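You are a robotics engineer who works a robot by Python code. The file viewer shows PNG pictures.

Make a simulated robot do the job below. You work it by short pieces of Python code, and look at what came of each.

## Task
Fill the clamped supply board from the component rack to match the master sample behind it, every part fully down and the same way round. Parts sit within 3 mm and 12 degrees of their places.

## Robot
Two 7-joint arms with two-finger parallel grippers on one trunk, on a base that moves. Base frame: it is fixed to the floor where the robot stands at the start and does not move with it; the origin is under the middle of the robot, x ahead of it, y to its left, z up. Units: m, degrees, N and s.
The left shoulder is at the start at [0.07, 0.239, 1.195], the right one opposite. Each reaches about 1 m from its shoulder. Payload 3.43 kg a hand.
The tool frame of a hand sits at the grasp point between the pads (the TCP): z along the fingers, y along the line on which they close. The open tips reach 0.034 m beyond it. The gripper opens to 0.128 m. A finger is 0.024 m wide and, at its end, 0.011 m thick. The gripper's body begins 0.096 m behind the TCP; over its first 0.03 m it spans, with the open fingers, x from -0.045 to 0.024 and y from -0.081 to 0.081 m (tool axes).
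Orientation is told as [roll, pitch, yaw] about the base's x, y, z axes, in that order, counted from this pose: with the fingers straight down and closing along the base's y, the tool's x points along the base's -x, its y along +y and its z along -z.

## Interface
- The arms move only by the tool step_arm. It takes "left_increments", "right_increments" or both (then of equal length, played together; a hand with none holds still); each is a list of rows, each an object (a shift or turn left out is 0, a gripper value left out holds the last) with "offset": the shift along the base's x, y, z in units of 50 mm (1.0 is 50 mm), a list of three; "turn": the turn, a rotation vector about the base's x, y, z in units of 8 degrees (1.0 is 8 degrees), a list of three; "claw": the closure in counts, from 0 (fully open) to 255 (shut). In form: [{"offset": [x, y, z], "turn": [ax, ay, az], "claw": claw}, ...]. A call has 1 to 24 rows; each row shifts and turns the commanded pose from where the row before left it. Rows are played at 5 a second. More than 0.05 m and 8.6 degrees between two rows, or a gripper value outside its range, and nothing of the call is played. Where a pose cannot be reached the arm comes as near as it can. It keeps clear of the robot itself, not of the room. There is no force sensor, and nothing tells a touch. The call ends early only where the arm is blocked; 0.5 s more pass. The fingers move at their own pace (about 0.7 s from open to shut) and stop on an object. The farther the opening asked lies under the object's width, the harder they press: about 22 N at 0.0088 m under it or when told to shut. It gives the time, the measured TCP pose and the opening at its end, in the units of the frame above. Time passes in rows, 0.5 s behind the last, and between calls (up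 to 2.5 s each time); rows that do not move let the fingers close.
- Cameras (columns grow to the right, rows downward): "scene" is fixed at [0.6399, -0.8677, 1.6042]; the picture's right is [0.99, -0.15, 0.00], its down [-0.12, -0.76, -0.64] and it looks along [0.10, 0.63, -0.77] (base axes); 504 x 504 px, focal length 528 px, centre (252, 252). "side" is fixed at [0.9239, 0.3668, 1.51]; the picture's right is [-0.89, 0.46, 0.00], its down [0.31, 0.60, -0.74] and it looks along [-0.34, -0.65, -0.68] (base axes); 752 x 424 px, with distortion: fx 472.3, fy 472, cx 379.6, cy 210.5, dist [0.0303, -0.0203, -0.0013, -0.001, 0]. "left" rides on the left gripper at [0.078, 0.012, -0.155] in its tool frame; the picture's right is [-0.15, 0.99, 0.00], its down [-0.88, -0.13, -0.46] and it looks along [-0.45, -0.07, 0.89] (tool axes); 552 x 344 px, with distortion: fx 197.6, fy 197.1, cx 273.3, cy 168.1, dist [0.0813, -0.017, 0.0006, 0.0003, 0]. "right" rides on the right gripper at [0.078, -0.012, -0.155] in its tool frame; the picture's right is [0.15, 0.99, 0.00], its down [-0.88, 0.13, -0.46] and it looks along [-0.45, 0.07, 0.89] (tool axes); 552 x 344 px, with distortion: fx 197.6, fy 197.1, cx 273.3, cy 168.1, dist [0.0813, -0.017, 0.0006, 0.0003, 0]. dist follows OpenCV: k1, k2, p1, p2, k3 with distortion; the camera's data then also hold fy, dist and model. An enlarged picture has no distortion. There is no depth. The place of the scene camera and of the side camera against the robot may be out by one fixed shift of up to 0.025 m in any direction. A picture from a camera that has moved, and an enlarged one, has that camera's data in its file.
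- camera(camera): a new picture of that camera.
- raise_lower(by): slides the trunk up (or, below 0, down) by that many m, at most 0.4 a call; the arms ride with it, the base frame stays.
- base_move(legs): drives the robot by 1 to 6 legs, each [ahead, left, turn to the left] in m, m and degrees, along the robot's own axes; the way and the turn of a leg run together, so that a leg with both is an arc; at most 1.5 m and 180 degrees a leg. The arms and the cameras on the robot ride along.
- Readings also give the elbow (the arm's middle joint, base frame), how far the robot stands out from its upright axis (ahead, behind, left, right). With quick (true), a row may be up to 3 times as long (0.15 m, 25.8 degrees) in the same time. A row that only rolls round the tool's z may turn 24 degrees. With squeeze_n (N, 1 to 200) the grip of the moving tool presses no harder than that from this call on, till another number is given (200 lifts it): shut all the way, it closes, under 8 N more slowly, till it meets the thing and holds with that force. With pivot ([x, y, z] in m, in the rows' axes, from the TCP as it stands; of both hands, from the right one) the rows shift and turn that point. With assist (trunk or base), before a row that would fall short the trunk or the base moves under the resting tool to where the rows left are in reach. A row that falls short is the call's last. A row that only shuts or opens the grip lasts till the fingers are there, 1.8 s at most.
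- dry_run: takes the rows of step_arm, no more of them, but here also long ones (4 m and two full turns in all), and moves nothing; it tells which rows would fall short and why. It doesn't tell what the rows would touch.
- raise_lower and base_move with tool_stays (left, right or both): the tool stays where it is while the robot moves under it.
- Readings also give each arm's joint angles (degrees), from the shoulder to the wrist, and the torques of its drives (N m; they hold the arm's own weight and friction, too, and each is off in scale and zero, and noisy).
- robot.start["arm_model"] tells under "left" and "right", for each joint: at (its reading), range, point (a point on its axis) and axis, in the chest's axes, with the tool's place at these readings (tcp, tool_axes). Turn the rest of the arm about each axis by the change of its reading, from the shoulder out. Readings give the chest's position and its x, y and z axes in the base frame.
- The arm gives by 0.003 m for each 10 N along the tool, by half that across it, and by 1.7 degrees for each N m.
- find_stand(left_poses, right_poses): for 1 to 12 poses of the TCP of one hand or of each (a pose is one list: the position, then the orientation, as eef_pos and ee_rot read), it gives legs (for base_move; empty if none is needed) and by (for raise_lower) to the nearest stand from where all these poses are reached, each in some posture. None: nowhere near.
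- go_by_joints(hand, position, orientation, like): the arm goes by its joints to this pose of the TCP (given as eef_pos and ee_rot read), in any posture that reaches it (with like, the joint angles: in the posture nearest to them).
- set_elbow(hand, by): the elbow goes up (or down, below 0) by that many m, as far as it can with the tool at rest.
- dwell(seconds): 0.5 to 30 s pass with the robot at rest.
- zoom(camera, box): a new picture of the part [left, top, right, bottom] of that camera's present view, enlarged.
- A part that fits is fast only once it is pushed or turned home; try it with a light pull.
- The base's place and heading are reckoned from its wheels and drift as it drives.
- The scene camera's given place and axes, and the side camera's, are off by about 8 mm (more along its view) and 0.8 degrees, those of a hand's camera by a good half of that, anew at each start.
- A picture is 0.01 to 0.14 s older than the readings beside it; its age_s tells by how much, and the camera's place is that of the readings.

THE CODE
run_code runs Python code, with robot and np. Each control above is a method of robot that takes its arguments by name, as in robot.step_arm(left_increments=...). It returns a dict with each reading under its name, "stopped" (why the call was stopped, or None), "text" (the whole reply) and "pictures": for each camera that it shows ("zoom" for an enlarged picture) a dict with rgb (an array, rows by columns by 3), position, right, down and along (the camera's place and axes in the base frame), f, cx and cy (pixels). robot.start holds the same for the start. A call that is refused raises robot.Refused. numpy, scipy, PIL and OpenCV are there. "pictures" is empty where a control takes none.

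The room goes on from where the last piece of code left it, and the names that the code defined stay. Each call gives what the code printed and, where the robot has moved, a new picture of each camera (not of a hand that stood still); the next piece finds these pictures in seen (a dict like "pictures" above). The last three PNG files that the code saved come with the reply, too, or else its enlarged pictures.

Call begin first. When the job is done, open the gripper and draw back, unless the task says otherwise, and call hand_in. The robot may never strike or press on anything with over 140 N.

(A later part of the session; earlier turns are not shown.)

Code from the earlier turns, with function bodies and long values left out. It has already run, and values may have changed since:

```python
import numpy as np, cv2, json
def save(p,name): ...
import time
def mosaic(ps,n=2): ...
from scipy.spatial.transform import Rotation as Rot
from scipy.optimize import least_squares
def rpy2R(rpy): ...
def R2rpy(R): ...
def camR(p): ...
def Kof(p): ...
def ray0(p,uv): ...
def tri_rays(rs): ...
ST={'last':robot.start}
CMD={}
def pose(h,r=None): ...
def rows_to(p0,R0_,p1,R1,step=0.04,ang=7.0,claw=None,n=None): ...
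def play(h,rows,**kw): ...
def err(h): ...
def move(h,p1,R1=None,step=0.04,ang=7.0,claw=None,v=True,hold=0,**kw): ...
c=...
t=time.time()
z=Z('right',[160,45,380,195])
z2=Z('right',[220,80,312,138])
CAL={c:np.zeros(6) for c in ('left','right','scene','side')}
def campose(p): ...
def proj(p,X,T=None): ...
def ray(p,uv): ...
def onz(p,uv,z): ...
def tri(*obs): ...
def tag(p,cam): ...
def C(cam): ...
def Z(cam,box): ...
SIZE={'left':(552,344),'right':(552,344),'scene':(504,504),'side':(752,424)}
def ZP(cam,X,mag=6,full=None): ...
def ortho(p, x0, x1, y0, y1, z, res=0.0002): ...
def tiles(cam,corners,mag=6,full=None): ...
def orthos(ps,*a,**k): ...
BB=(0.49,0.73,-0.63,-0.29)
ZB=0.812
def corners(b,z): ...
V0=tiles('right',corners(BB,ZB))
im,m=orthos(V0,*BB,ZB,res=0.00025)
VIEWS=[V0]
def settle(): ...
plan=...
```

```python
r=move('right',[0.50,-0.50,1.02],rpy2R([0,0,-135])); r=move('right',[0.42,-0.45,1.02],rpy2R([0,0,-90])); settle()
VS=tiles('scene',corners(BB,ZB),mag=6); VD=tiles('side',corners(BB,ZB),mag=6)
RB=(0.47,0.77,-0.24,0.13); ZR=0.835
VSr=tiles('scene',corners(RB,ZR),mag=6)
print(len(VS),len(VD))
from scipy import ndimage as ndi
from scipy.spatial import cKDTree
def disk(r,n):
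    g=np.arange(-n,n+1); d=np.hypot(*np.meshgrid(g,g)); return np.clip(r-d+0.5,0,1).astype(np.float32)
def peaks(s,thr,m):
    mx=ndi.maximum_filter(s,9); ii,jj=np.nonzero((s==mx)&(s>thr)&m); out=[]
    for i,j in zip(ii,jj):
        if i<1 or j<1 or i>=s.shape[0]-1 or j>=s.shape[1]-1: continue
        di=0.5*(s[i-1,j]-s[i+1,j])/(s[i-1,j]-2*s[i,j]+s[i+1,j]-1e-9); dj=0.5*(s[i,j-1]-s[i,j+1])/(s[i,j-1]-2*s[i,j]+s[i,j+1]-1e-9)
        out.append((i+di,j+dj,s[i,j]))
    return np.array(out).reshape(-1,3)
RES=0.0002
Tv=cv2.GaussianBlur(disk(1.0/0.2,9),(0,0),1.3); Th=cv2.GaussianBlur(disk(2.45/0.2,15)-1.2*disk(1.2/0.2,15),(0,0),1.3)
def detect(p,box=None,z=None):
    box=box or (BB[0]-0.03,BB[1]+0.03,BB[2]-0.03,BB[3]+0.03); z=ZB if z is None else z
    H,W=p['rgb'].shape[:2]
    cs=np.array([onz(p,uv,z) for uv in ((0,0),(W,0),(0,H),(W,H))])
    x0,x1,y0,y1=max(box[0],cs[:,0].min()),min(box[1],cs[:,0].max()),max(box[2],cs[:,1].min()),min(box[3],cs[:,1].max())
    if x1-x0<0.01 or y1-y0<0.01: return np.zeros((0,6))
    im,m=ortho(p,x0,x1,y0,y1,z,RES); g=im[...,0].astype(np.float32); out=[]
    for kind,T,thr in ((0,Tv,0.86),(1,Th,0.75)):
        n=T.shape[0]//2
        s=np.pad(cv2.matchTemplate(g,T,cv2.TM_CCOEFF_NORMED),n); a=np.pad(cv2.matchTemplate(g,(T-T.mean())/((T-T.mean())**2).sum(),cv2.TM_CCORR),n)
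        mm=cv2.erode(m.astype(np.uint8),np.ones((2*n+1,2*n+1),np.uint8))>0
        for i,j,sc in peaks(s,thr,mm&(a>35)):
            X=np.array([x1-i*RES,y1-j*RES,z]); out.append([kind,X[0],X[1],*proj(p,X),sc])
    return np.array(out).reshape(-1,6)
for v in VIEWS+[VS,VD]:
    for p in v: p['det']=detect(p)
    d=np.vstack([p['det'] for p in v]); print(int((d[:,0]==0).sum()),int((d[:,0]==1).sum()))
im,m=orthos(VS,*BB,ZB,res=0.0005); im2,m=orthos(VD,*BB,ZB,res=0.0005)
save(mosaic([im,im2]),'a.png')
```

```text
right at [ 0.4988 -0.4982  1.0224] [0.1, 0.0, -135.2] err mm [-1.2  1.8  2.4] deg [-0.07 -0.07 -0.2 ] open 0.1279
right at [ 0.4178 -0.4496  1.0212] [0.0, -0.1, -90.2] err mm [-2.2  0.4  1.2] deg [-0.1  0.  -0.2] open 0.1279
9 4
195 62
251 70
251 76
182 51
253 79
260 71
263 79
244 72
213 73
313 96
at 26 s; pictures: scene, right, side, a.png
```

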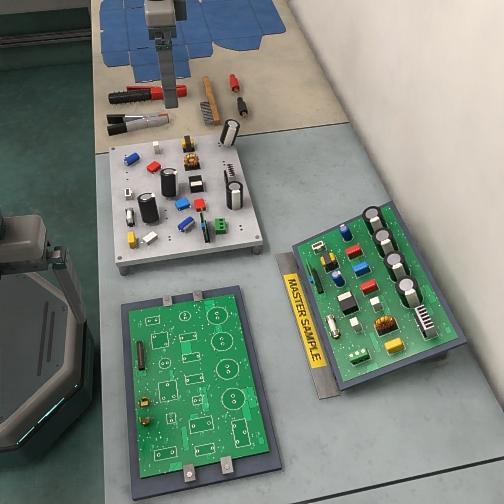

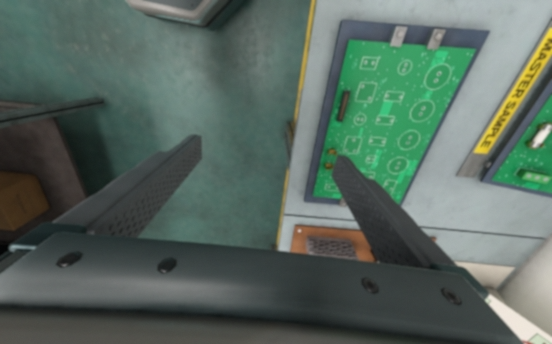

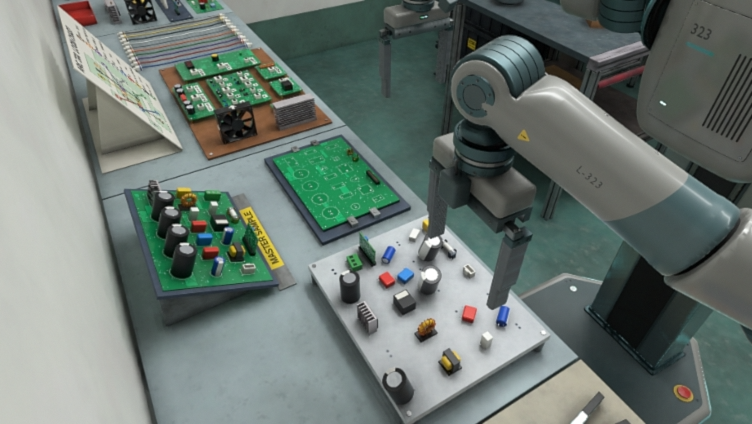

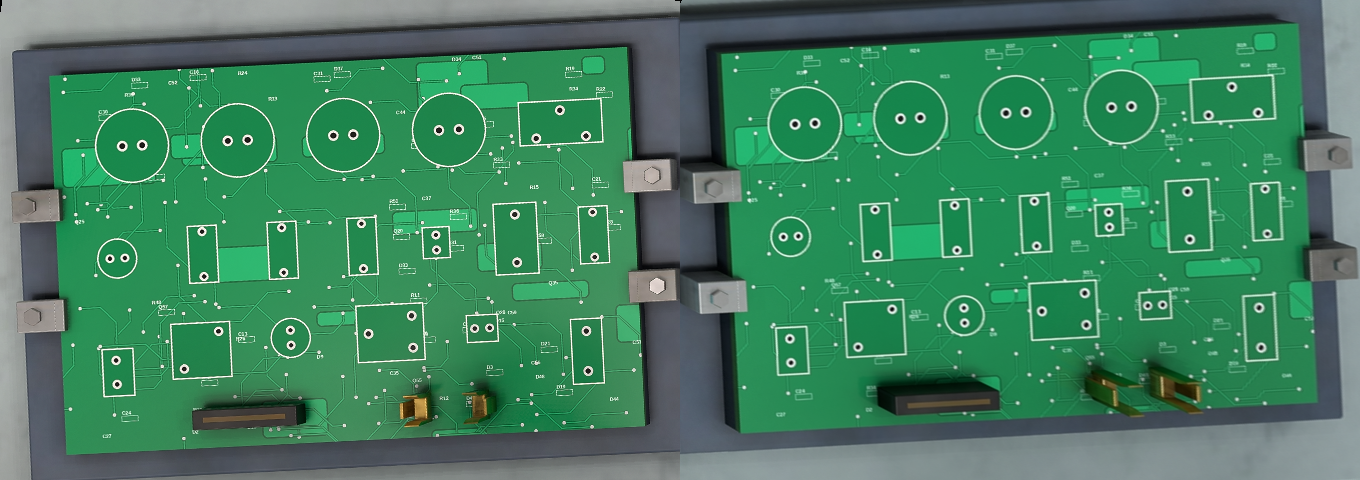

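```python
def merge(d,tol=0.0008):
    out=[];used=np.zeros(len(d),bool)
    for i in range(len(d)):
        if used[i]: continue
        k=(np.hypot(*(d[:,1:3]-d[i,1:3]).T)<tol)&(d[:,0]==d[i,0]); used|=k; out.append([d[i,0],*d[k,1:3].mean(0)])
    return np.array(out)
LM=merge(np.vstack([p['det'] for p in VD]))
print(len(LM),int(LM[:,0].sum()))
def match(view,LM,maxd=0.03):
    d=np.vstack([np.c_[p['det'],np.full(len(p['det']),k)] for k,p in enumerate(view)])
    A=d[:,1:3]; B=LM[:,1:3]
    df=(B[None]-A[:,None])[(d[:,0][:,None]==LM[:,0][None])]; df=df[np.hypot(*df.T)<maxd]
    t=cKDTree(df); n=np.array([len(x) for x in t.query_ball_point(df,0.0015)]); s=df[n.argmax()]
    tr=cKDTree(np.c_[B,LM[:,0]]); A2=A+s
    for it,tol in enumerate((0.002,0.002,0.0015,0.001,0.0008,0.0006)):
        dd,idx=tr.query(np.c_[A2,d[:,0]]); ok=dd<tol
        if it<2 or ok.sum()<25:
            M,_=cv2.estimateAffinePartial2D(A[ok]*1000,B[idx[ok]]*1000,method=cv2.LMEDS); A2=(np.c_[A*1000,np.ones(len(A))]@M.T)/1000
        else:
            Hm,_=cv2.findHomography(A[ok]*1000,B[idx[ok]]*1000,cv2.RANSAC,0.5); A2=cv2.perspectiveTransform(A[None]*1000,Hm)[0]/1000
    dd,idx=tr.query(np.c_[A2,d[:,0]]); ok=dd<0.0006
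    # normalised image coordinates
    nn=np.array([[(r[3]-view[int(r[6])]['cx'])/view[int(r[6])]['f'],(r[4]-view[int(r[6])]['cy'])/view[int(r[6])]['f'],view[int(r[6])]['f']] for r in d[ok]])
    return idx[ok],nn,ok.sum(),len(d)
def BA(views,LM,iters=1):
    obs=[match(v,LM) for v in views]
    nv=len(views); cams=['left','right']
    Rr=[camR(v[0]) for v in views]; orr=[np.array(v[0]['position']) for v in views]
    def unpack(x): return x[0],x[1:3],x[3:15].reshape(2,6),x[15:15+6*nv].reshape(nv,6),x[15+6*nv:].reshape(-1,2)
    def P3(z,sl,xy): return np.c_[xy,z+(xy-[0.6,-0.46])@sl]
    def vp(k,he,e):
        cam=views[k][0]['cam']; c=he[cams.index(cam)] if cam in cams else np.zeros(6)
        R=Rr[k]; o=orr[k]
        if cam in cams:
            tcp=views[k][0]['pose'][cam][0]; Q=Rot.from_rotvec(e[:3]).as_matrix(); R=Q@R; o=tcp+Q@(o-tcp)+e[3:]
        else: c=e
        return R@Rot.from_rotvec(c[:3]).as_matrix(),o+R@c[3:]
    def f(x,split=False):
        z,sl,he,E,xy=unpack(x); P=P3(z,sl,xy); rs=[]
        for k in range(nv):
            R,o=vp(k,he,E[k]); idx,nn=obs[k][:2]; Y=(P[idx]-o)@R
            rs.append(((Y[:,:2]/Y[:,2:]-nn[:,:2])*nn[:,2:]).ravel())
        if split: return rs
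        pr=[E[k]/np.r_[[np.radians(0.15)]*3,[0.0007]*3] if views[k][0]['cam'] in cams else E[k]/np.r_[[0.05]*3,[0.05]*3] for k in range(nv)]
        return np.concatenate([r/0.25 for r in rs]+pr+[(he/np.r_[[0.02]*3,[0.01]*3]).ravel(),sl/1e-5,((xy-LM[:,1:3])/1.0).ravel()])
    x0=np.r_[ZB,0,0,np.zeros(12+6*nv),LM[:,1:3].ravel()]
    s=least_squares(f,x0,loss='soft_l1',f_scale=2.0,x_scale=1e-3,max_nfev=25)
    z,sl,he,E,xy=unpack(s.x)
    for k,r in enumerate(f(s.x,True)):
        print(views[k][0]['cam'],obs[k][2:],'rms px %.2f'%np.sqrt((r**2).mean()),'dev deg',np.degrees(E[k][:3]).round(2),'mm',(E[k][3:]*1000).round(2))
    print('z',z,'he',np.degrees(he[:,:3]),he[:,3:]*1000)
    cnt=np.bincount(np.concatenate([o[0] for o in obs]),minlength=len(LM))
    return z,he,E,np.c_[LM[:,0],xy],cnt,[vp(k,he,E[k]) for k in range(nv)]
t=time.time(); out=BA(VIEWS+[VS,VD],LM); print(time.time()-t)
```

```text
153 37
right (np.int64(249), 257) rms px 0.12 dev deg [-0.    0.08 -0.04] mm [-3.22  4.02  0.37]
right (np.int64(307), 321) rms px 0.10 dev deg [-0.01  0.09  0.14] mm [-3.55  4.42  0.15]
right (np.int64(316), 327) rms px 0.09 dev deg [0.   0.03 0.03] mm [-2.89  2.87  0.17]
right (np.int64(226), 233) rms px 0.10 dev deg [ 0.05 -0.01  0.05] mm [0.39 0.89 0.61]
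right (np.int64(326), 332) rms px 0.11 dev deg [ 0.05  0.01 -0.03] mm [-2.6   1.73 -0.75]
right (np.int64(321), 331) rms px 0.11 dev deg [0.06 0.02 0.02] mm [-5.03  1.07 -0.34]
right (np.int64(335), 342) rms px 0.11 dev deg [ 0.02 -0.01 -0.11] mm [-5.15  1.13 -0.48]
right (np.int64(307), 316) rms px 0.11 dev deg [ 0.02  0.03 -0.03] mm [-5.94  2.69  0.97]
scene (np.int64(277), 286) rms px 0.08 dev deg [ 0.15  0.22 -0.24] mm [ 6.56 -2.6   2.23]
side (np.int64(409), 409) rms px 0.18 dev deg [0.1  0.03 0.07] mm [-0.9   1.33  0.94]
z 0.8129572321870532 he [[ 0.      0.      0.    ]
 [ 0.3126 -0.0468 -0.0449]] [[-0.      0.     -0.    ]
 [ 2.7779  0.5904 -0.2401]]
13.357840299606323
at 26 s; pictures: none, as the robot has not moved
```

```python
def GN(f,x0,it=8,h=1e-6,v=False):
    x=np.array(x0,float)
    for i in range(it):
        r=f(x); J=np.stack([(f(x+h*e)-r)/h for e in np.eye(len(x))],1)
        dx=np.linalg.lstsq(J,-r,rcond=None)[0]; x=x+dx
        if v: print(i,(r**2).sum(),np.abs(dx).max())
        if np.abs(dx).max()<1e-7: break
    return x,J
def BA(views,LM,sp=0.0007,sr=0.15):
    obs=[match(v,LM) for v in views]
    nv=len(views); cams=['left','right']
    Rr=[camR(v[0]) for v in views]; orr=[np.array(v[0]['position']) for v in views]
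    def unpack(x): return x[0],x[1:3],x[3:15].reshape(2,6),x[15:15+6*nv].reshape(nv,6),x[15+6*nv:].reshape(-1,2)
    def P3(z,sl,xy): return np.c_[xy,z+(xy-[0.6,-0.46])@sl]
    def vp(k,he,e):
        cam=views[k][0]['cam']; c=he[cams.index(cam)] if cam in cams else np.zeros(6)
        R=Rr[k]; o=orr[k]
        if cam in cams:
            tcp=views[k][0]['pose'][cam][0]; Q=Rot.from_rotvec(e[:3]).as_matrix(); R=Q@R; o=tcp+Q@(o-tcp)+e[3:]
        else: c=e
        return R@Rot.from_rotvec(c[:3]).as_matrix(),o+R@c[3:]
    def f(x,split=False):
        z,sl,he,E,xy=unpack(x); P=P3(z,sl,xy); rs=[]
        for k in range(nv):
            R,o=vp(k,he,E[k]); idx,nn=obs[k][:2]; Y=(P[idx]-o)@R
            rs.append(((Y[:,:2]/Y[:,2:]-nn[:,:2])*nn[:,2:]).ravel())
        if split: return rs
        pr=[E[k]/np.r_[[np.radians(sr)]*3,[sp]*3] if views[k][0]['cam'] in cams else E[k]/np.r_[[0.05]*3,[0.05]*3] for k in range(nv)]
        return np.concatenate([r/0.25 for r in rs]+pr+[(he/np.r_[[0.02]*3,[0.01]*3]).ravel(),sl/1e-5,((xy-LM[:,1:3])/1.0).ravel()])
    x0=np.r_[ZB,0,0,np.zeros(12+6*nv),LM[:,1:3].ravel()]
    x,J=GN(f,x0,6)
    z,sl,he,E,xy=unpack(x)
    for k,r in enumerate(f(x,True)):
        print(views[k][0]['cam'],int(obs[k][2]),'rms px %.2f'%np.sqrt((r**2).mean()),'dev deg',np.degrees(E[k][:3]).round(2),'mm',(E[k][3:]*1000).round(2))
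    print('z',z,'he',np.degrees(he[:,:3]),he[:,3:]*1000)
    sd=np.sqrt(np.diag(np.linalg.inv(J.T@J)))[:15]; print('sd',sd*1000)
    cnt=np.bincount(np.concatenate([o[0] for o in obs]),minlength=len(LM))
    return z,he,E,np.c_[LM[:,0],xy],cnt,[vp(k,he,E[k]) for k in range(nv)]
out=BA(VIEWS+[VS,VD],LM)
```

```text
right 249 rms px 0.11 dev deg [-0.03  0.07 -0.04] mm [ 0.32 -0.05  0.45]
right 307 rms px 0.09 dev deg [-0.02  0.08  0.13] mm [-0.29  0.4   0.14]
right 316 rms px 0.08 dev deg [-0.09 -0.05  0.03] mm [-0.25  0.07  0.21]
right 226 rms px 0.09 dev deg [-0.   -0.03  0.03] mm [ 0.28 -0.63 -0.16]
right 326 rms px 0.10 dev deg [-0.05 -0.11 -0.03] mm [ 0.12  0.33 -0.76]
right 321 rms px 0.10 dev deg [0.01 0.02 0.02] mm [-0.73  0.12 -0.32]
right 335 rms px 0.09 dev deg [-0.01 -0.05 -0.11] mm [ 0.31 -0.23 -0.52]
right 307 rms px 0.10 dev deg [ 0.06  0.   -0.03] mm [ 0.24 -0.02  0.96]
scene 277 rms px 0.07 dev deg [ 0.17  0.16 -0.3 ] mm [12.07  7.19 10.44]
side 409 rms px 0.17 dev deg [ 0.17 -0.04  0.01] mm [-4.89 11.7   9.96]
z 0.8003080601825733 he [[-0.     -0.      0.    ]
 [ 0.3871 -0.0057 -0.1218]] [[-0.     -0.      0.    ]
 [ 3.8807 -3.6332 11.517 ]]
sd [ 3.2556  0.01    0.01   20.     20.     20.     10.     10.     10.      0.9558  3.3846  6.3903  0.5657  1.3314  2.7975]
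at 26 s; pictures: none, as the robot has not moved
```

```python
def Rz(a): return Rot.from_euler('z',a,degrees=True).as_matrix()
def Rv(v): return Rot.from_rotvec(v,degrees=True).as_matrix()
def lean(yaw,tilt,az):
    # tool yawed, then its body leaned by tilt toward azimuth az (deg from +x)
    ax=np.array([-np.sin(np.radians(az)),np.cos(np.radians(az)),0])
    return Rv(ax*tilt)@rpy2R([0,0,yaw])
def dry(h,way):
    p,R=CMD[h]; rows=[]
    for p1,R1 in way:
        rows+=rows_to(p,R,p1,R1,n=1); p,R=np.array(p1,float),R1
    return robot.dry_run(**{h+'_increments':rows})['text']
way=[([0.55,-0.46,0.98],lean(-90,0,0)),([0.60,-0.48,0.95],lean(-90,45,-90)),([0.58,-0.48,0.96],lean(-180,45,-90)),([0.60,-0.46,0.96],lean(-270,35,-90)),
     ([0.60,-0.46,0.96],lean(-180,40,180)),([0.58,-0.46,0.96],lean(-90,40,180))]
print(dry('right',way))
```

```text
every row is in reach
at 26 s; pictures: scene, side
```

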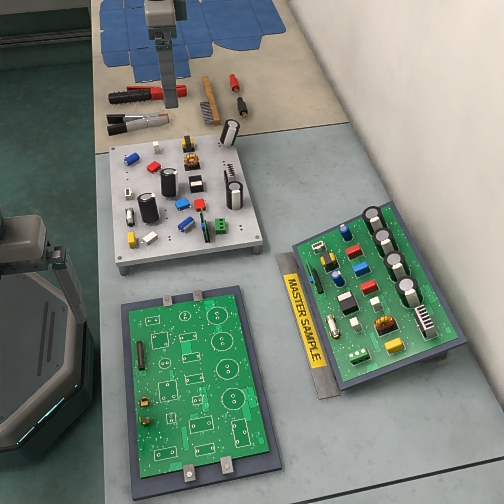

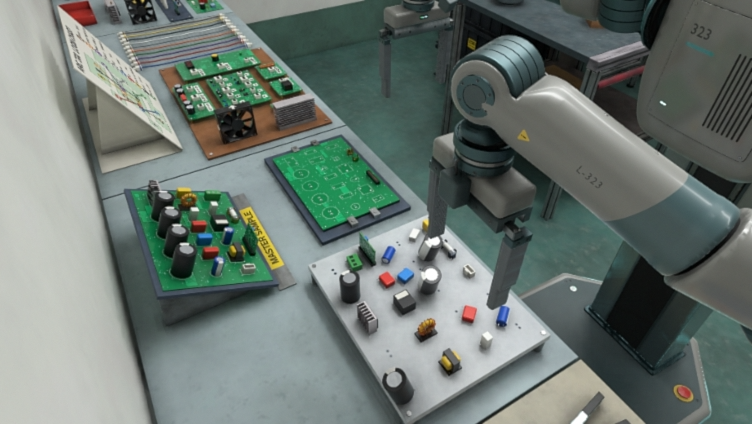

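```python
for i,(p,R) in enumerate(way):
    r=move('right',p,R); r=settle()
    print('  j',r['right_joint angles'],r['chest position'],r['right_elbow'])
    if i>0: VIEWS.append(tiles('right',corners(BB,ZB),mag=4))
save(mosaic([cv2.resize(orthos(v,*BB,ZB,res=0.001)[0],None,fx=1,fy=1) for v in VIEWS[-5:]],3),'a.png')
```

```text
right at [ 0.5468 -0.459   0.9818] [-0.2, 0.1, -90.2] err mm [-3.2  1.   1.8] deg [ 0.1  0.2 -0.2] open 0.1279
  j [74.7, 67.7, -65.3, 105.1, -93.1, 101.6, -54.0] [0.0047, -0.0033, 1.1908] [0.2576, -0.6226, 1.1533]
right at [ 0.5975 -0.4791  0.9524] [-0.3, 44.9, -90.1] err mm [-2.5  0.9  2.4] deg [-0.1   0.21  0.11] open 0.1279
  j [62.5, 65.6, -57.9, 70.2, -57.8, 91.0, -87.5] [0.0067, -0.002, 1.1931] [0.257, -0.6165, 1.1145]
right at [ 0.5802 -0.4799  0.9632] [-45.3, -0.3, 179.9] err mm [0.2 0.1 3.2] deg [ 0.3  0.3 -0.1] open 0.1279
  j [67.0, 69.7, -66.0, 74.4, -53.0, 87.8, 2.2] [0.0065, -0.002, 1.1931] [0.2369, -0.6298, 1.137]
right at [ 0.5984 -0.4604  0.9631] [-0.3, -35.0, 89.9] err mm [-1.6 -0.4  3.1] deg [-0.   -0.25 -0.27] open 0.1279
  j [77.3, 68.2, -77.0, 79.8, -60.5, 83.5, 99.1] [0.0051, -0.002, 1.1953] [0.2548, -0.6244, 1.1613]
right at [ 0.5991 -0.4607  0.9618] [-0.1, 39.7, 179.9] err mm [-0.9 -0.7  1.8] deg [ 0.08  0.3  -0.04] open 0.1279
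  j [77.1, 80.6, -83.2, 122.1, -125.1, 57.9, 51.4] [0.0035, -0.0019, 1.1906] [0.171, -0.6568, 1.1719]
right at [ 0.5799 -0.4592  0.9609] [39.9, -0.1, -90.1] err mm [-0.1  0.8  0.9] deg [-0.1  0.1 -0.1] open 0.1279
  j [80.2, 82.8, -87.6, 125.2, -126.6, 57.2, -36.6] [0.0046, -0.002, 1.1923] [0.1547, -0.6564, 1.1813]
at 45 s; pictures: scene, right, side, a.png
```

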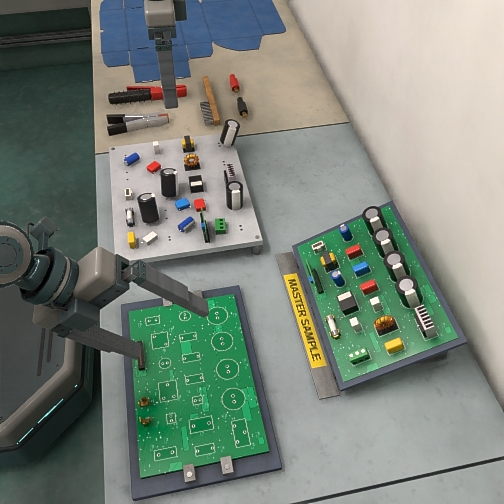

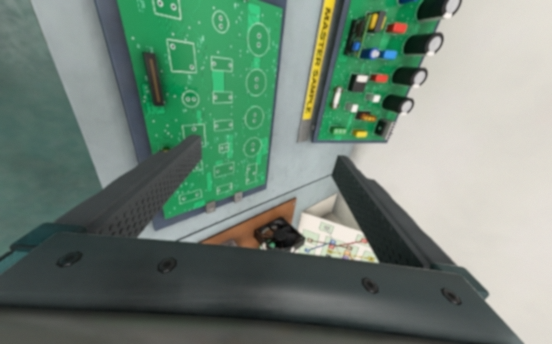

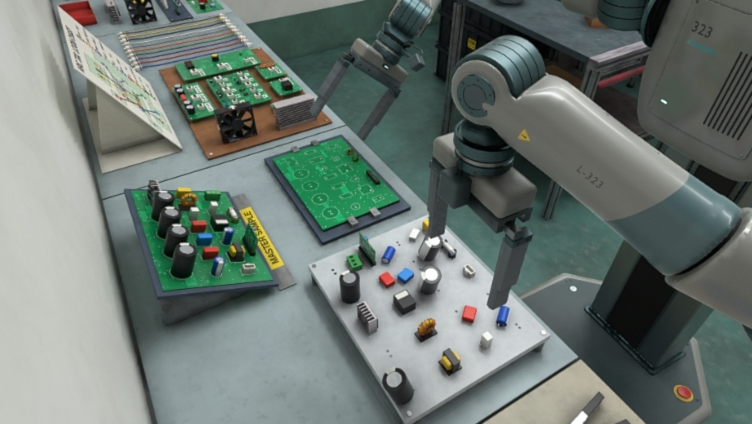

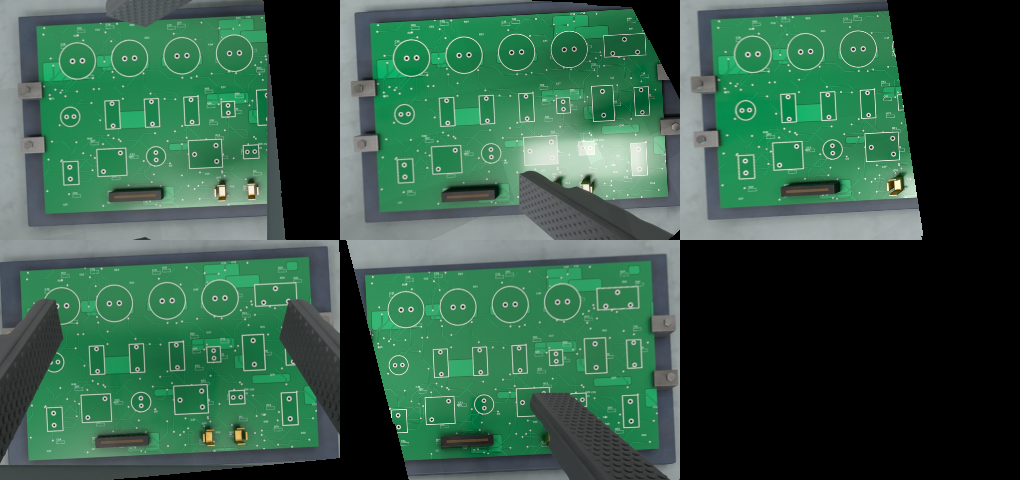

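```python
r=move('right',[0.50,-0.52,1.02],lean(-90,0,0)); r=move('right',[0.40,-0.55,1.05],lean(-90,0,0))
wayL=[([0.62,-0.20,1.02],lean(0,0,0)),([0.60,-0.36,0.98],lean(0,0,0)),([0.58,-0.36,0.98],lean(-60,0,0)),([0.60,-0.42,0.98],lean(-90,40,90)),
      ([0.60,-0.42,0.98],lean(0,40,90)),([0.60,-0.40,0.98],lean(90,40,90)),([0.58,-0.38,0.98],lean(150,35,150)),([0.58,-0.36,1.0],lean(120,0,0))]
print(dry('left',wayL))
```

```text
right at [ 0.4997 -0.5201  1.0214] [0.0, -0.1, -90.1] err mm [-0.3 -0.1  1.4] deg [-0.1  0.  -0.1] open 0.1279
right at [ 0.4011 -0.5509  1.0534] [0.1, -0.3, -90.2] err mm [ 1.1 -0.9  3.4] deg [-0.3 -0.1 -0.2] open 0.1279
left hand would fall short: row 2, 3, 4, 5, 7, 8 (row 2: joint 2 at its end (1 is at the shoulder); short by 0.106 m and 0.0 degrees; no clear posture reaches the last pose from here; it does with the base 0.0 m ahead and -0.1 to the left; it does with the tool turned by [-26.0, -15.0, 0.0] degrees about the base axes; with assist the robot looks for a place from which the rows are in reach)
at 48 s; pictures: scene, right, side
```

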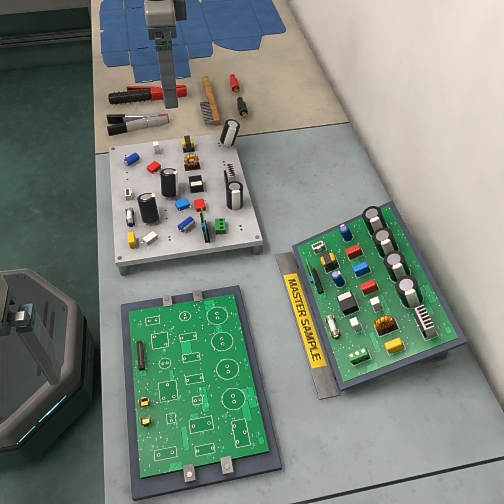

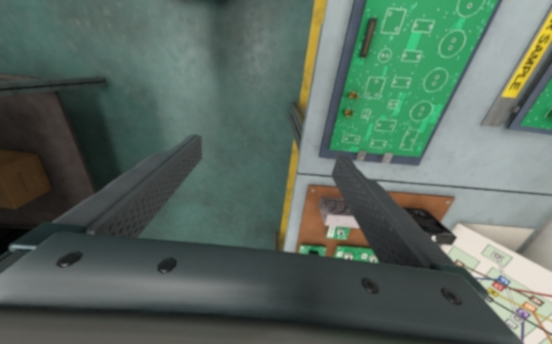

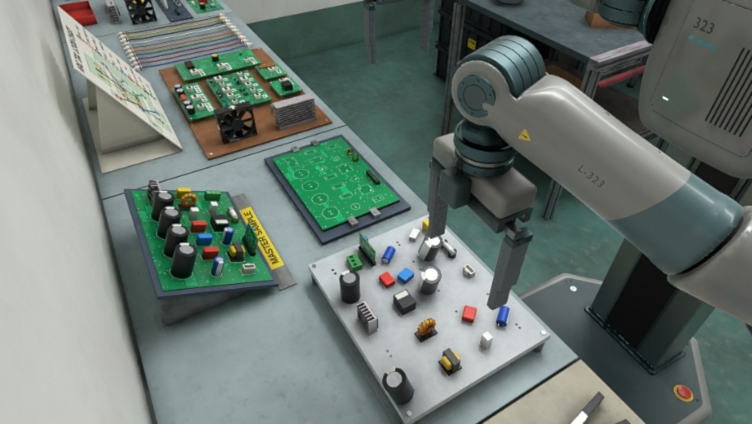

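```python
for v in VIEWS[-5:]:
    for p in v: p['det']=detect(p)
out=BA(VIEWS+[VS,VD],out[3],sp=0.0005,sr=0.08)
print(dry('left',[([0.55,0.25,1.08],lean(0,0,0)),([0.42,0.40,1.08],lean(0,0,0))]))
r=move('left',[0.55,0.25,1.08],lean(0,0,0)); r=move('left',[0.42,0.40,1.08],lean(0,0,0))
```

```text
right 249 rms px 0.11 dev deg [-0.03  0.08 -0.04] mm [0.21 0.1  0.54]
right 307 rms px 0.09 dev deg [-0.02  0.08  0.13] mm [-0.31  0.48  0.28]
right 316 rms px 0.08 dev deg [-0.09 -0.04  0.03] mm [-0.31  0.27  0.34]
right 226 rms px 0.09 dev deg [-0.04 -0.02  0.02] mm [ 0.48 -0.55  0.03]
right 326 rms px 0.10 dev deg [-0.05 -0.09 -0.03] mm [ 0.31  0.39 -0.67]
right 321 rms px 0.10 dev deg [0.   0.03 0.01] mm [-0.6   0.11 -0.19]
right 335 rms px 0.10 dev deg [-0.01 -0.03 -0.11] mm [ 0.38 -0.33 -0.39]
right 307 rms px 0.10 dev deg [ 0.06  0.01 -0.04] mm [ 0.2  -0.15  1.07]
right 307 rms px 0.09 dev deg [ 0.07 -0.    0.08] mm [-0.31  0.99 -0.08]
right 284 rms px 0.10 dev deg [-0.02  0.09 -0.02] mm [ 0.23 -0.5   0.96]
right 130 rms px 0.10 dev deg [-0.01 -0.   -0.06] mm [-0.09 -0.19  0.58]
right 281 rms px 0.10 dev deg [-0.09 -0.03  0.  ] mm [ 0.35 -0.21 -1.9 ]
right 226 rms px 0.10 dev deg [-0.02 -0.03  0.02] mm [-0.55 -0.41 -0.55]
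scene 277 rms px 0.07 dev deg [ 0.17  0.25 -0.21] mm [10.89  7.14 10.6 ]
side 409 rms px 0.17 dev deg [0.18 0.06 0.09] mm [-6.9  11.31 10.5 ]
z 0.800965330676307 he [[ 0.      0.      0.    ]
 [ 0.3904 -0.0616 -0.0119]] [[ 0.      0.      0.    ]
 [ 3.8872 -3.4072 11.3614]]
sd [ 0.8938  0.01    0.01   20.     20.     20.     10.     10.     10.      0.3977  0.5174  0.8599  0.1681  0.2431  1.0858]
every row is in reach
left at [0.5463 0.2513 1.0829] [0.2, 0.0, 0.1] err mm [-3.7  1.3  2.9] deg [0.2 0.  0.1] open 0.128
left at [0.4205 0.4016 1.0805] [0.1, -0.1, 0.0] err mm [0.5 1.6 0.5] deg [ 0.1 -0.1  0. ] open 0.128
at 53 s; pictures: scene, left, side
```

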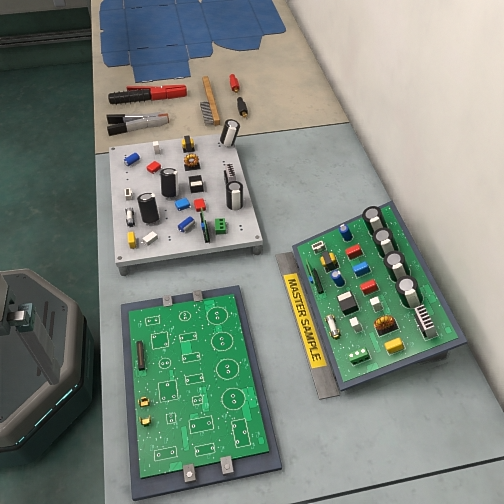

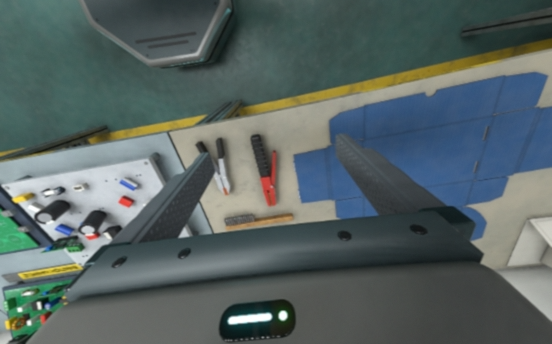

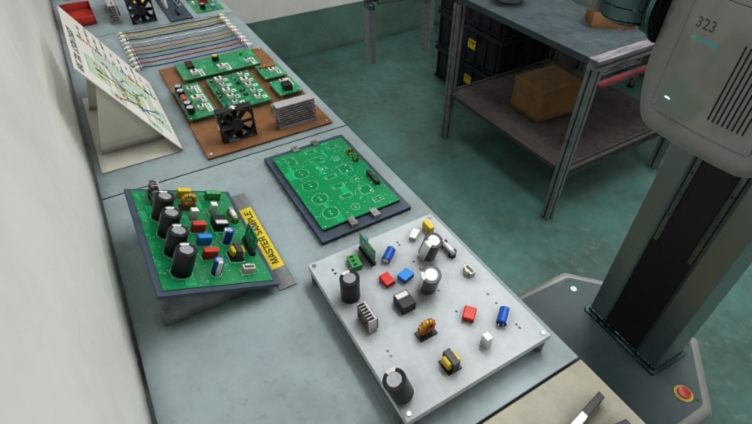

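```python
ZB,he,E,LM,cnt,_=out
CAL['right']=he[1].copy(); CAL['scene']=E[-2].copy(); CAL['side']=E[-1].copy()
LM=LM[cnt>=4]; print(len(LM))
H=LM[LM[:,0]==1][:,1:3]
print(len(H))
# board axis from the four big capacitors
big=H[H[:,0]>0.655]; big=big[np.argsort(-big[:,1])][:8]
u,s,vt=np.linalg.svd(big-big.mean(0)); d=vt[0]*np.sign(vt[0][1]); BYAW=np.degrees(np.arctan2(-d[0],d[1])); print('yaw',BYAW)
Hb=(H-[0.6,-0.46])@Rz(BYAW)[:2,:2]
for i in np.lexsort((-Hb[:,1],-np.round(Hb[:,0]/0.06))): print(i,H[i].round(4),(Hb[i]*1000).round(2))
ZR=0.823
VSr=tiles('scene',corners(RB,ZR),mag=6); VDr=tiles('side',corners(RB,ZR),mag=6)
im,m=orthos(VSr,*RB,ZR,res=0.0005); im2,m=orthos(VDr,*RB,ZR,res=0.0005)
save(mosaic([im,im2]),'a.png')
```

```text
152
36
yaw 2.8565757205746625
32 [ 0.6729 -0.35  ] [ 78.33 106.22]
31 [ 0.6734 -0.36  ] [78.33 96.23]
29 [ 0.6302 -0.3901] [33.62 68.35]
30 [ 0.6756 -0.4028] [78.33 53.37]
7 [ 0.6761 -0.4127] [78.32 43.43]
9 [ 0.6321 -0.4299] [33.59 28.46]
5 [ 0.6782 -0.4556] [78.33  0.52]
3 [ 0.6787 -0.4655] [78.33 -9.45]
2 [ 0.6808 -0.5084] [ 78.33 -52.37]
1 [ 0.6813 -0.5183] [ 78.33 -62.32]
8 [ 0.6388 -0.5464] [ 34.44 -88.27]
6 [ 0.6769 -0.557 ] [  71.94 -100.75]
0 [ 0.6909 -0.5688] [  85.32 -113.23]
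4 [ 0.6781 -0.5819] [  71.94 -125.65]
34 [ 0.6167 -0.3441] [ 22.48 114.94]
35 [ 0.566  -0.3474] [-28.39 114.18]
33 [ 0.6171 -0.3516] [ 22.48 107.46]
16 [ 0.6079 -0.3912] [11.37 68.35]
22 [ 0.5805 -0.3986] [-16.42  62.34]
15 [ 0.6099 -0.431 ] [11.37 28.47]
21 [ 0.581  -0.4344] [-17.68  26.48]
24 [ 0.5736 -0.4348] [-25.15  26.47]
14 [ 0.6119 -0.4709] [ 11.38 -11.45]
23 [ 0.5792 -0.4735] [-21.42 -12.41]
25 [ 0.5724 -0.4958] [-29.39 -34.37]
17 [ 0.5883 -0.495 ] [-13.44 -34.38]
11 [ 0.6211 -0.5074] [ 18.74 -48.38]
10 [ 0.6286 -0.507 ] [ 26.2  -48.38]
19 [ 0.5819 -0.5265] [-21.42 -65.54]
18 [ 0.5823 -0.534 ] [-21.42 -73.02]
13 [ 0.6149 -0.5476] [ 10.5  -88.26]
20 [ 0.5807 -0.5823] [ -25.4  -121.21]
12 [ 0.6177 -0.5864] [  11.42 -127.13]
28 [ 0.554 -0.348] [-40.36 114.2 ]
26 [ 0.5617 -0.3815] [-34.37  80.29]
27 [ 0.5607 -0.5833] [ -45.35 -121.19]
at 53 s; pictures: a.png
```

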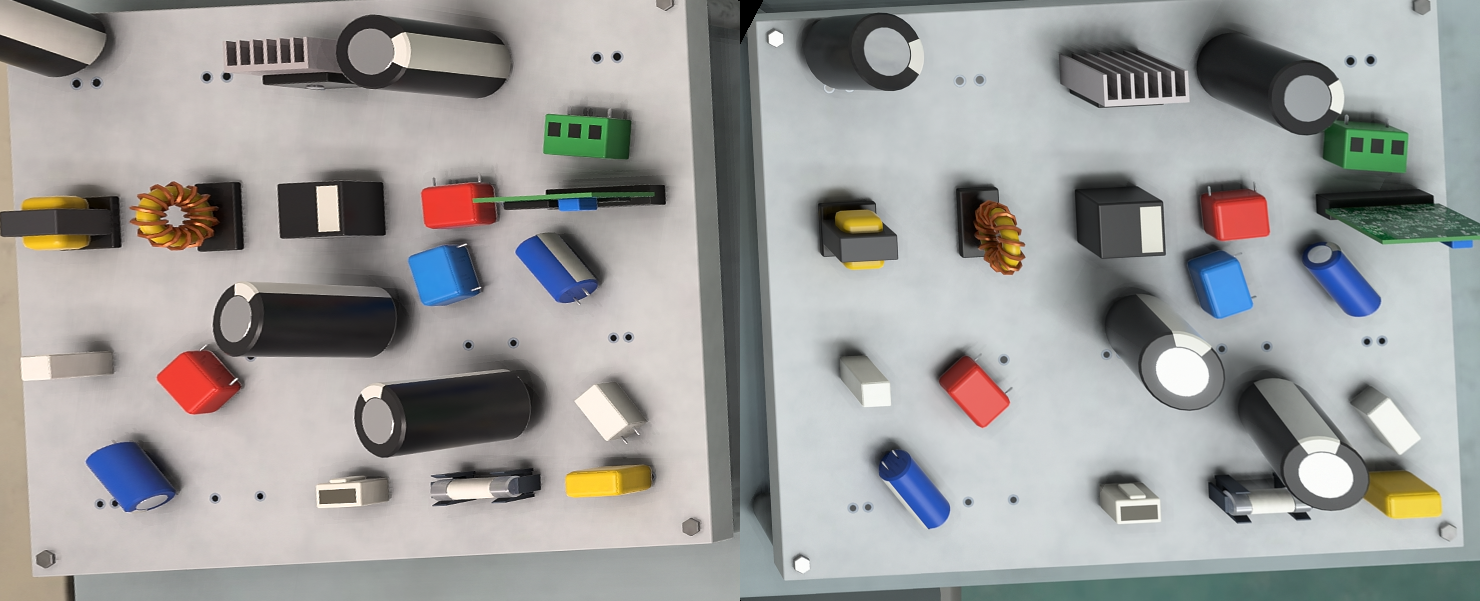

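```python
src=None
def BA2(views,LM,ia,ib,dist,sp=0.0005,sr=0.08):
    obs=[match(v,LM) for v in views]; nv=len(views)
    Rr=[camR(v[0]) for v in views]; orr=[np.array(v[0]['position']) for v in views]
    def unpack(x): return x[0],x[1:7],x[7:7+6*nv].reshape(nv,6),x[7+6*nv:].reshape(-1,2)
    def vp(k,he,e):
        cam=views[k][0]['cam']; R=Rr[k]; o=orr[k]; c=he
        if cam=='right':
            tcp=views[k][0]['pose'][cam][0]; Q=Rot.from_rotvec(e[:3]).as_matrix(); R=Q@R; o=tcp+Q@(o-tcp)+e[3:]
        else: c=e
        return R@Rot.from_rotvec(c[:3]).as_matrix(),o+R@c[3:]
    def f(x,split=False):
        z,he,E,xy=unpack(x); P=np.c_[xy,np.full(len(xy),z)]; rs=[]
        for k in range(nv):
            R,o=vp(k,he,E[k]); idx,nn=obs[k][:2]; Y=(P[idx]-o)@R
            rs.append(((Y[:,:2]/Y[:,2:]-nn[:,:2])*nn[:,2:]).ravel())
        if split: return rs
        pr=[E[k]/np.r_[[np.radians(sr)]*3,[sp]*3] if views[k][0]['cam']=='right' else E[k]/0.05 for k in range(nv)]
        return np.concatenate([r/0.2 for r in rs]+pr+[he/0.02,((xy-LM[:,1:3])/1.0).ravel(),[(np.linalg.norm(xy[ia]-xy[ib])-dist)/3e-5]])
    x,J=GN(f,np.r_[ZB,np.zeros(6+6*nv),LM[:,1:3].ravel()],6); z,he,E,xy=unpack(x)
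    print('z',z,'he',np.degrees(he[:3]),he[3:]*1000,'dev rms mm',(E[:-2,3:].std(0)*1000),np.degrees(E[:-2,:3].std(0)))
    return z,he,E,np.c_[LM[:,0],xy]
hi=np.nonzero(LM[:,0]==1)[0]
ZB,he,E,LM=BA2(VIEWS+[VS,VD],LM,hi[32],hi[1],0.169)
CAL['right']=he.copy(); CAL['scene']=E[-2].copy(); CAL['side']=E[-1].copy()
H=LM[LM[:,0]==1][:,1:3]
# camera in tool frame
ms=[];ts=[]
for v in VIEWS:
    Rc,oc=campose(v[0]); p,R=v[0]['pose']['right']; ms.append(R.T@Rc); ts.append(R.T@(oc-p))
print(np.array(ts)*1000); TC=(Rot.from_matrix(ms).mean().as_matrix(),np.mean(ts,0)); print(TC)
r=move('right',[0.55,-0.35,1.05],lean(-90,0,0)); r=move('right',[0.63,-0.14,1.0],lean(-90,0,0)); r=settle(); print(r['right_joint angles'])
RV1=tiles('right',corners(RB,ZR),mag=5); print(len(RV1))
im,m=orthos(RV1,*RB,0.828,res=0.00027); save(im,'a.png')
```

```text
z 0.8005658521961387 he [ 0.39   -0.0614 -0.0119] [ 3.8892 -3.3654 10.8728] dev rms mm [0.367  0.4403 0.7559] [0.0453 0.0538 0.0594]
[[  76.6888   -7.328  -144.6723]
 [  77.0676   -8.6456 -144.5873]
 [  75.4371   -6.8054 -145.1847]
 [  76.2461   -9.179  -145.4309]
 [  75.174    -8.0527 -145.4941]
 [  76.6253   -6.6511 -144.8016]
 [  75.9297   -7.8964 -145.7434]
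 [  76.5793   -7.6635 -143.3175]
 [  76.6066   -7.0823 -145.368 ]
 [  75.6203   -6.7682 -143.0537]
 [  76.0247   -6.7676 -143.7527]
 [  77.3753   -8.0527 -147.1823]
 [  76.5622   -6.1565 -146.3028]]
(array([[ 0.1466, -0.8836, -0.4446],
       [ 0.9892,  0.1314,  0.0651],
       [ 0.0009, -0.4494,  0.8934]]), array([ 0.0763, -0.0075, -0.145 ]))
right at [ 0.5479 -0.3493  1.0541] [0.0, -0.2, -90.3] err mm [-2.1  0.7  4.1] deg [-0.2  0.  -0.3] open 0.1279
right at [ 0.6287 -0.1423  1.0036] [-0.1, -0.2, -90.3] err mm [-1.3 -2.3  3.6] deg [-0.2  0.1 -0.3] open 0.1279
[89.6, 30.7, -82.1, 95.9, -89.8, 97.8, -24.6]
12
at 58 s; pictures: scene, right, side, a.png
```

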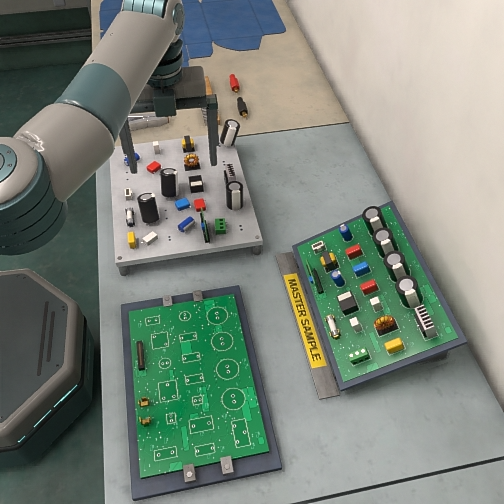

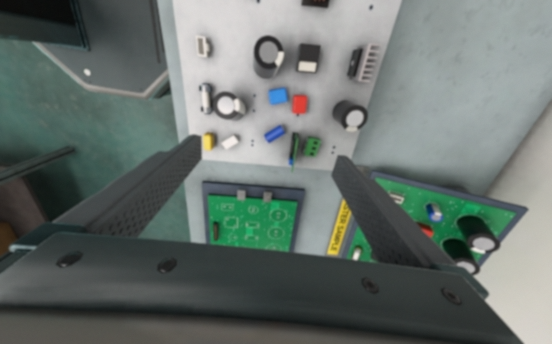

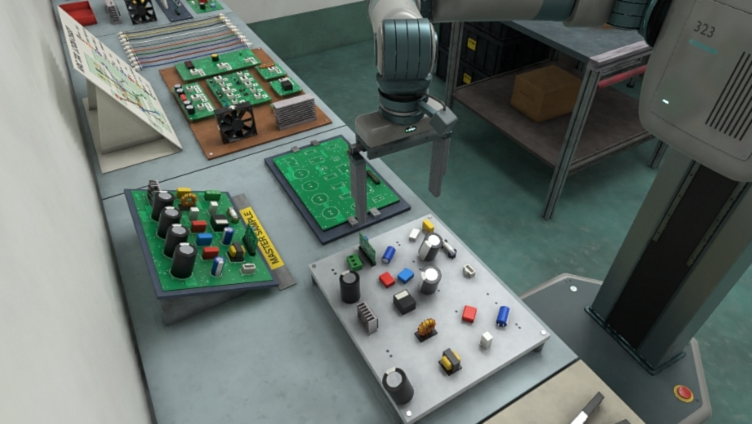

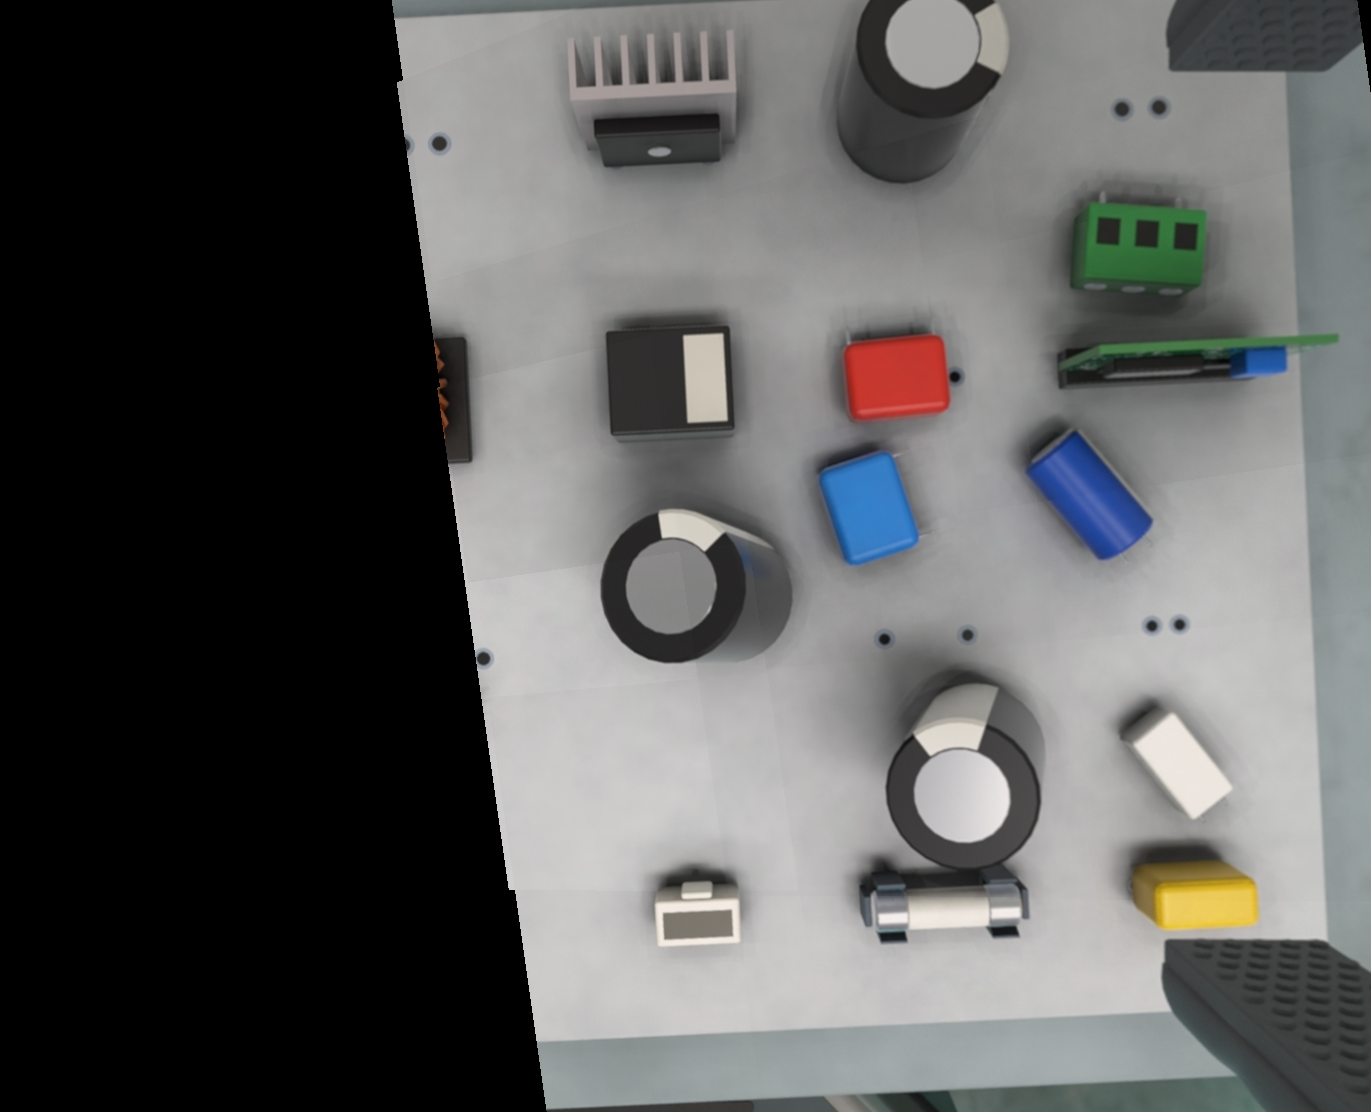

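```python
print(dry('right',[([0.62,0.0,1.0],lean(-90,0,0)),([0.62,0.03,1.0],lean(-180,0,0))]))
r=move('right',[0.62,0.0,1.0],lean(-90,0,0)); r=settle(); print(r['right_joint angles'])
RV2=tiles('right',corners(RB,ZR),mag=5)
r=move('right',[0.62,-0.03,1.0],lean(-180,0,0)); r=settle(); print(r['right_joint angles'])
RV3=tiles('right',corners(RB,ZR),mag=5)
im,m=orthos(RV2,*RB,0.828,res=0.0004); im2,m=orthos(RV3,*RB,0.828,res=0.0004); save(mosaic([im,im2]),'a.png')
```

```text
every row is in reach
right at [ 0.6178 -0.002   1.0022] [-0.1, -0.2, -90.3] err mm [-2.2 -2.   2.2] deg [-0.2  0.1 -0.3] open 0.1279
[89.9, 14.4, -82.7, 89.0, -90.5, 97.4, -15.2]
right at [ 0.6199 -0.0308  1.0026] [0.0, -0.1, -180.0] err mm [-0.1 -0.8  2.6] deg [-0.   0.1 -0. ] open 0.1279
[89.4, 18.1, -82.7, 91.2, -90.5, 97.0, 73.1]
at 63 s; pictures: scene, right, side, a.png
```

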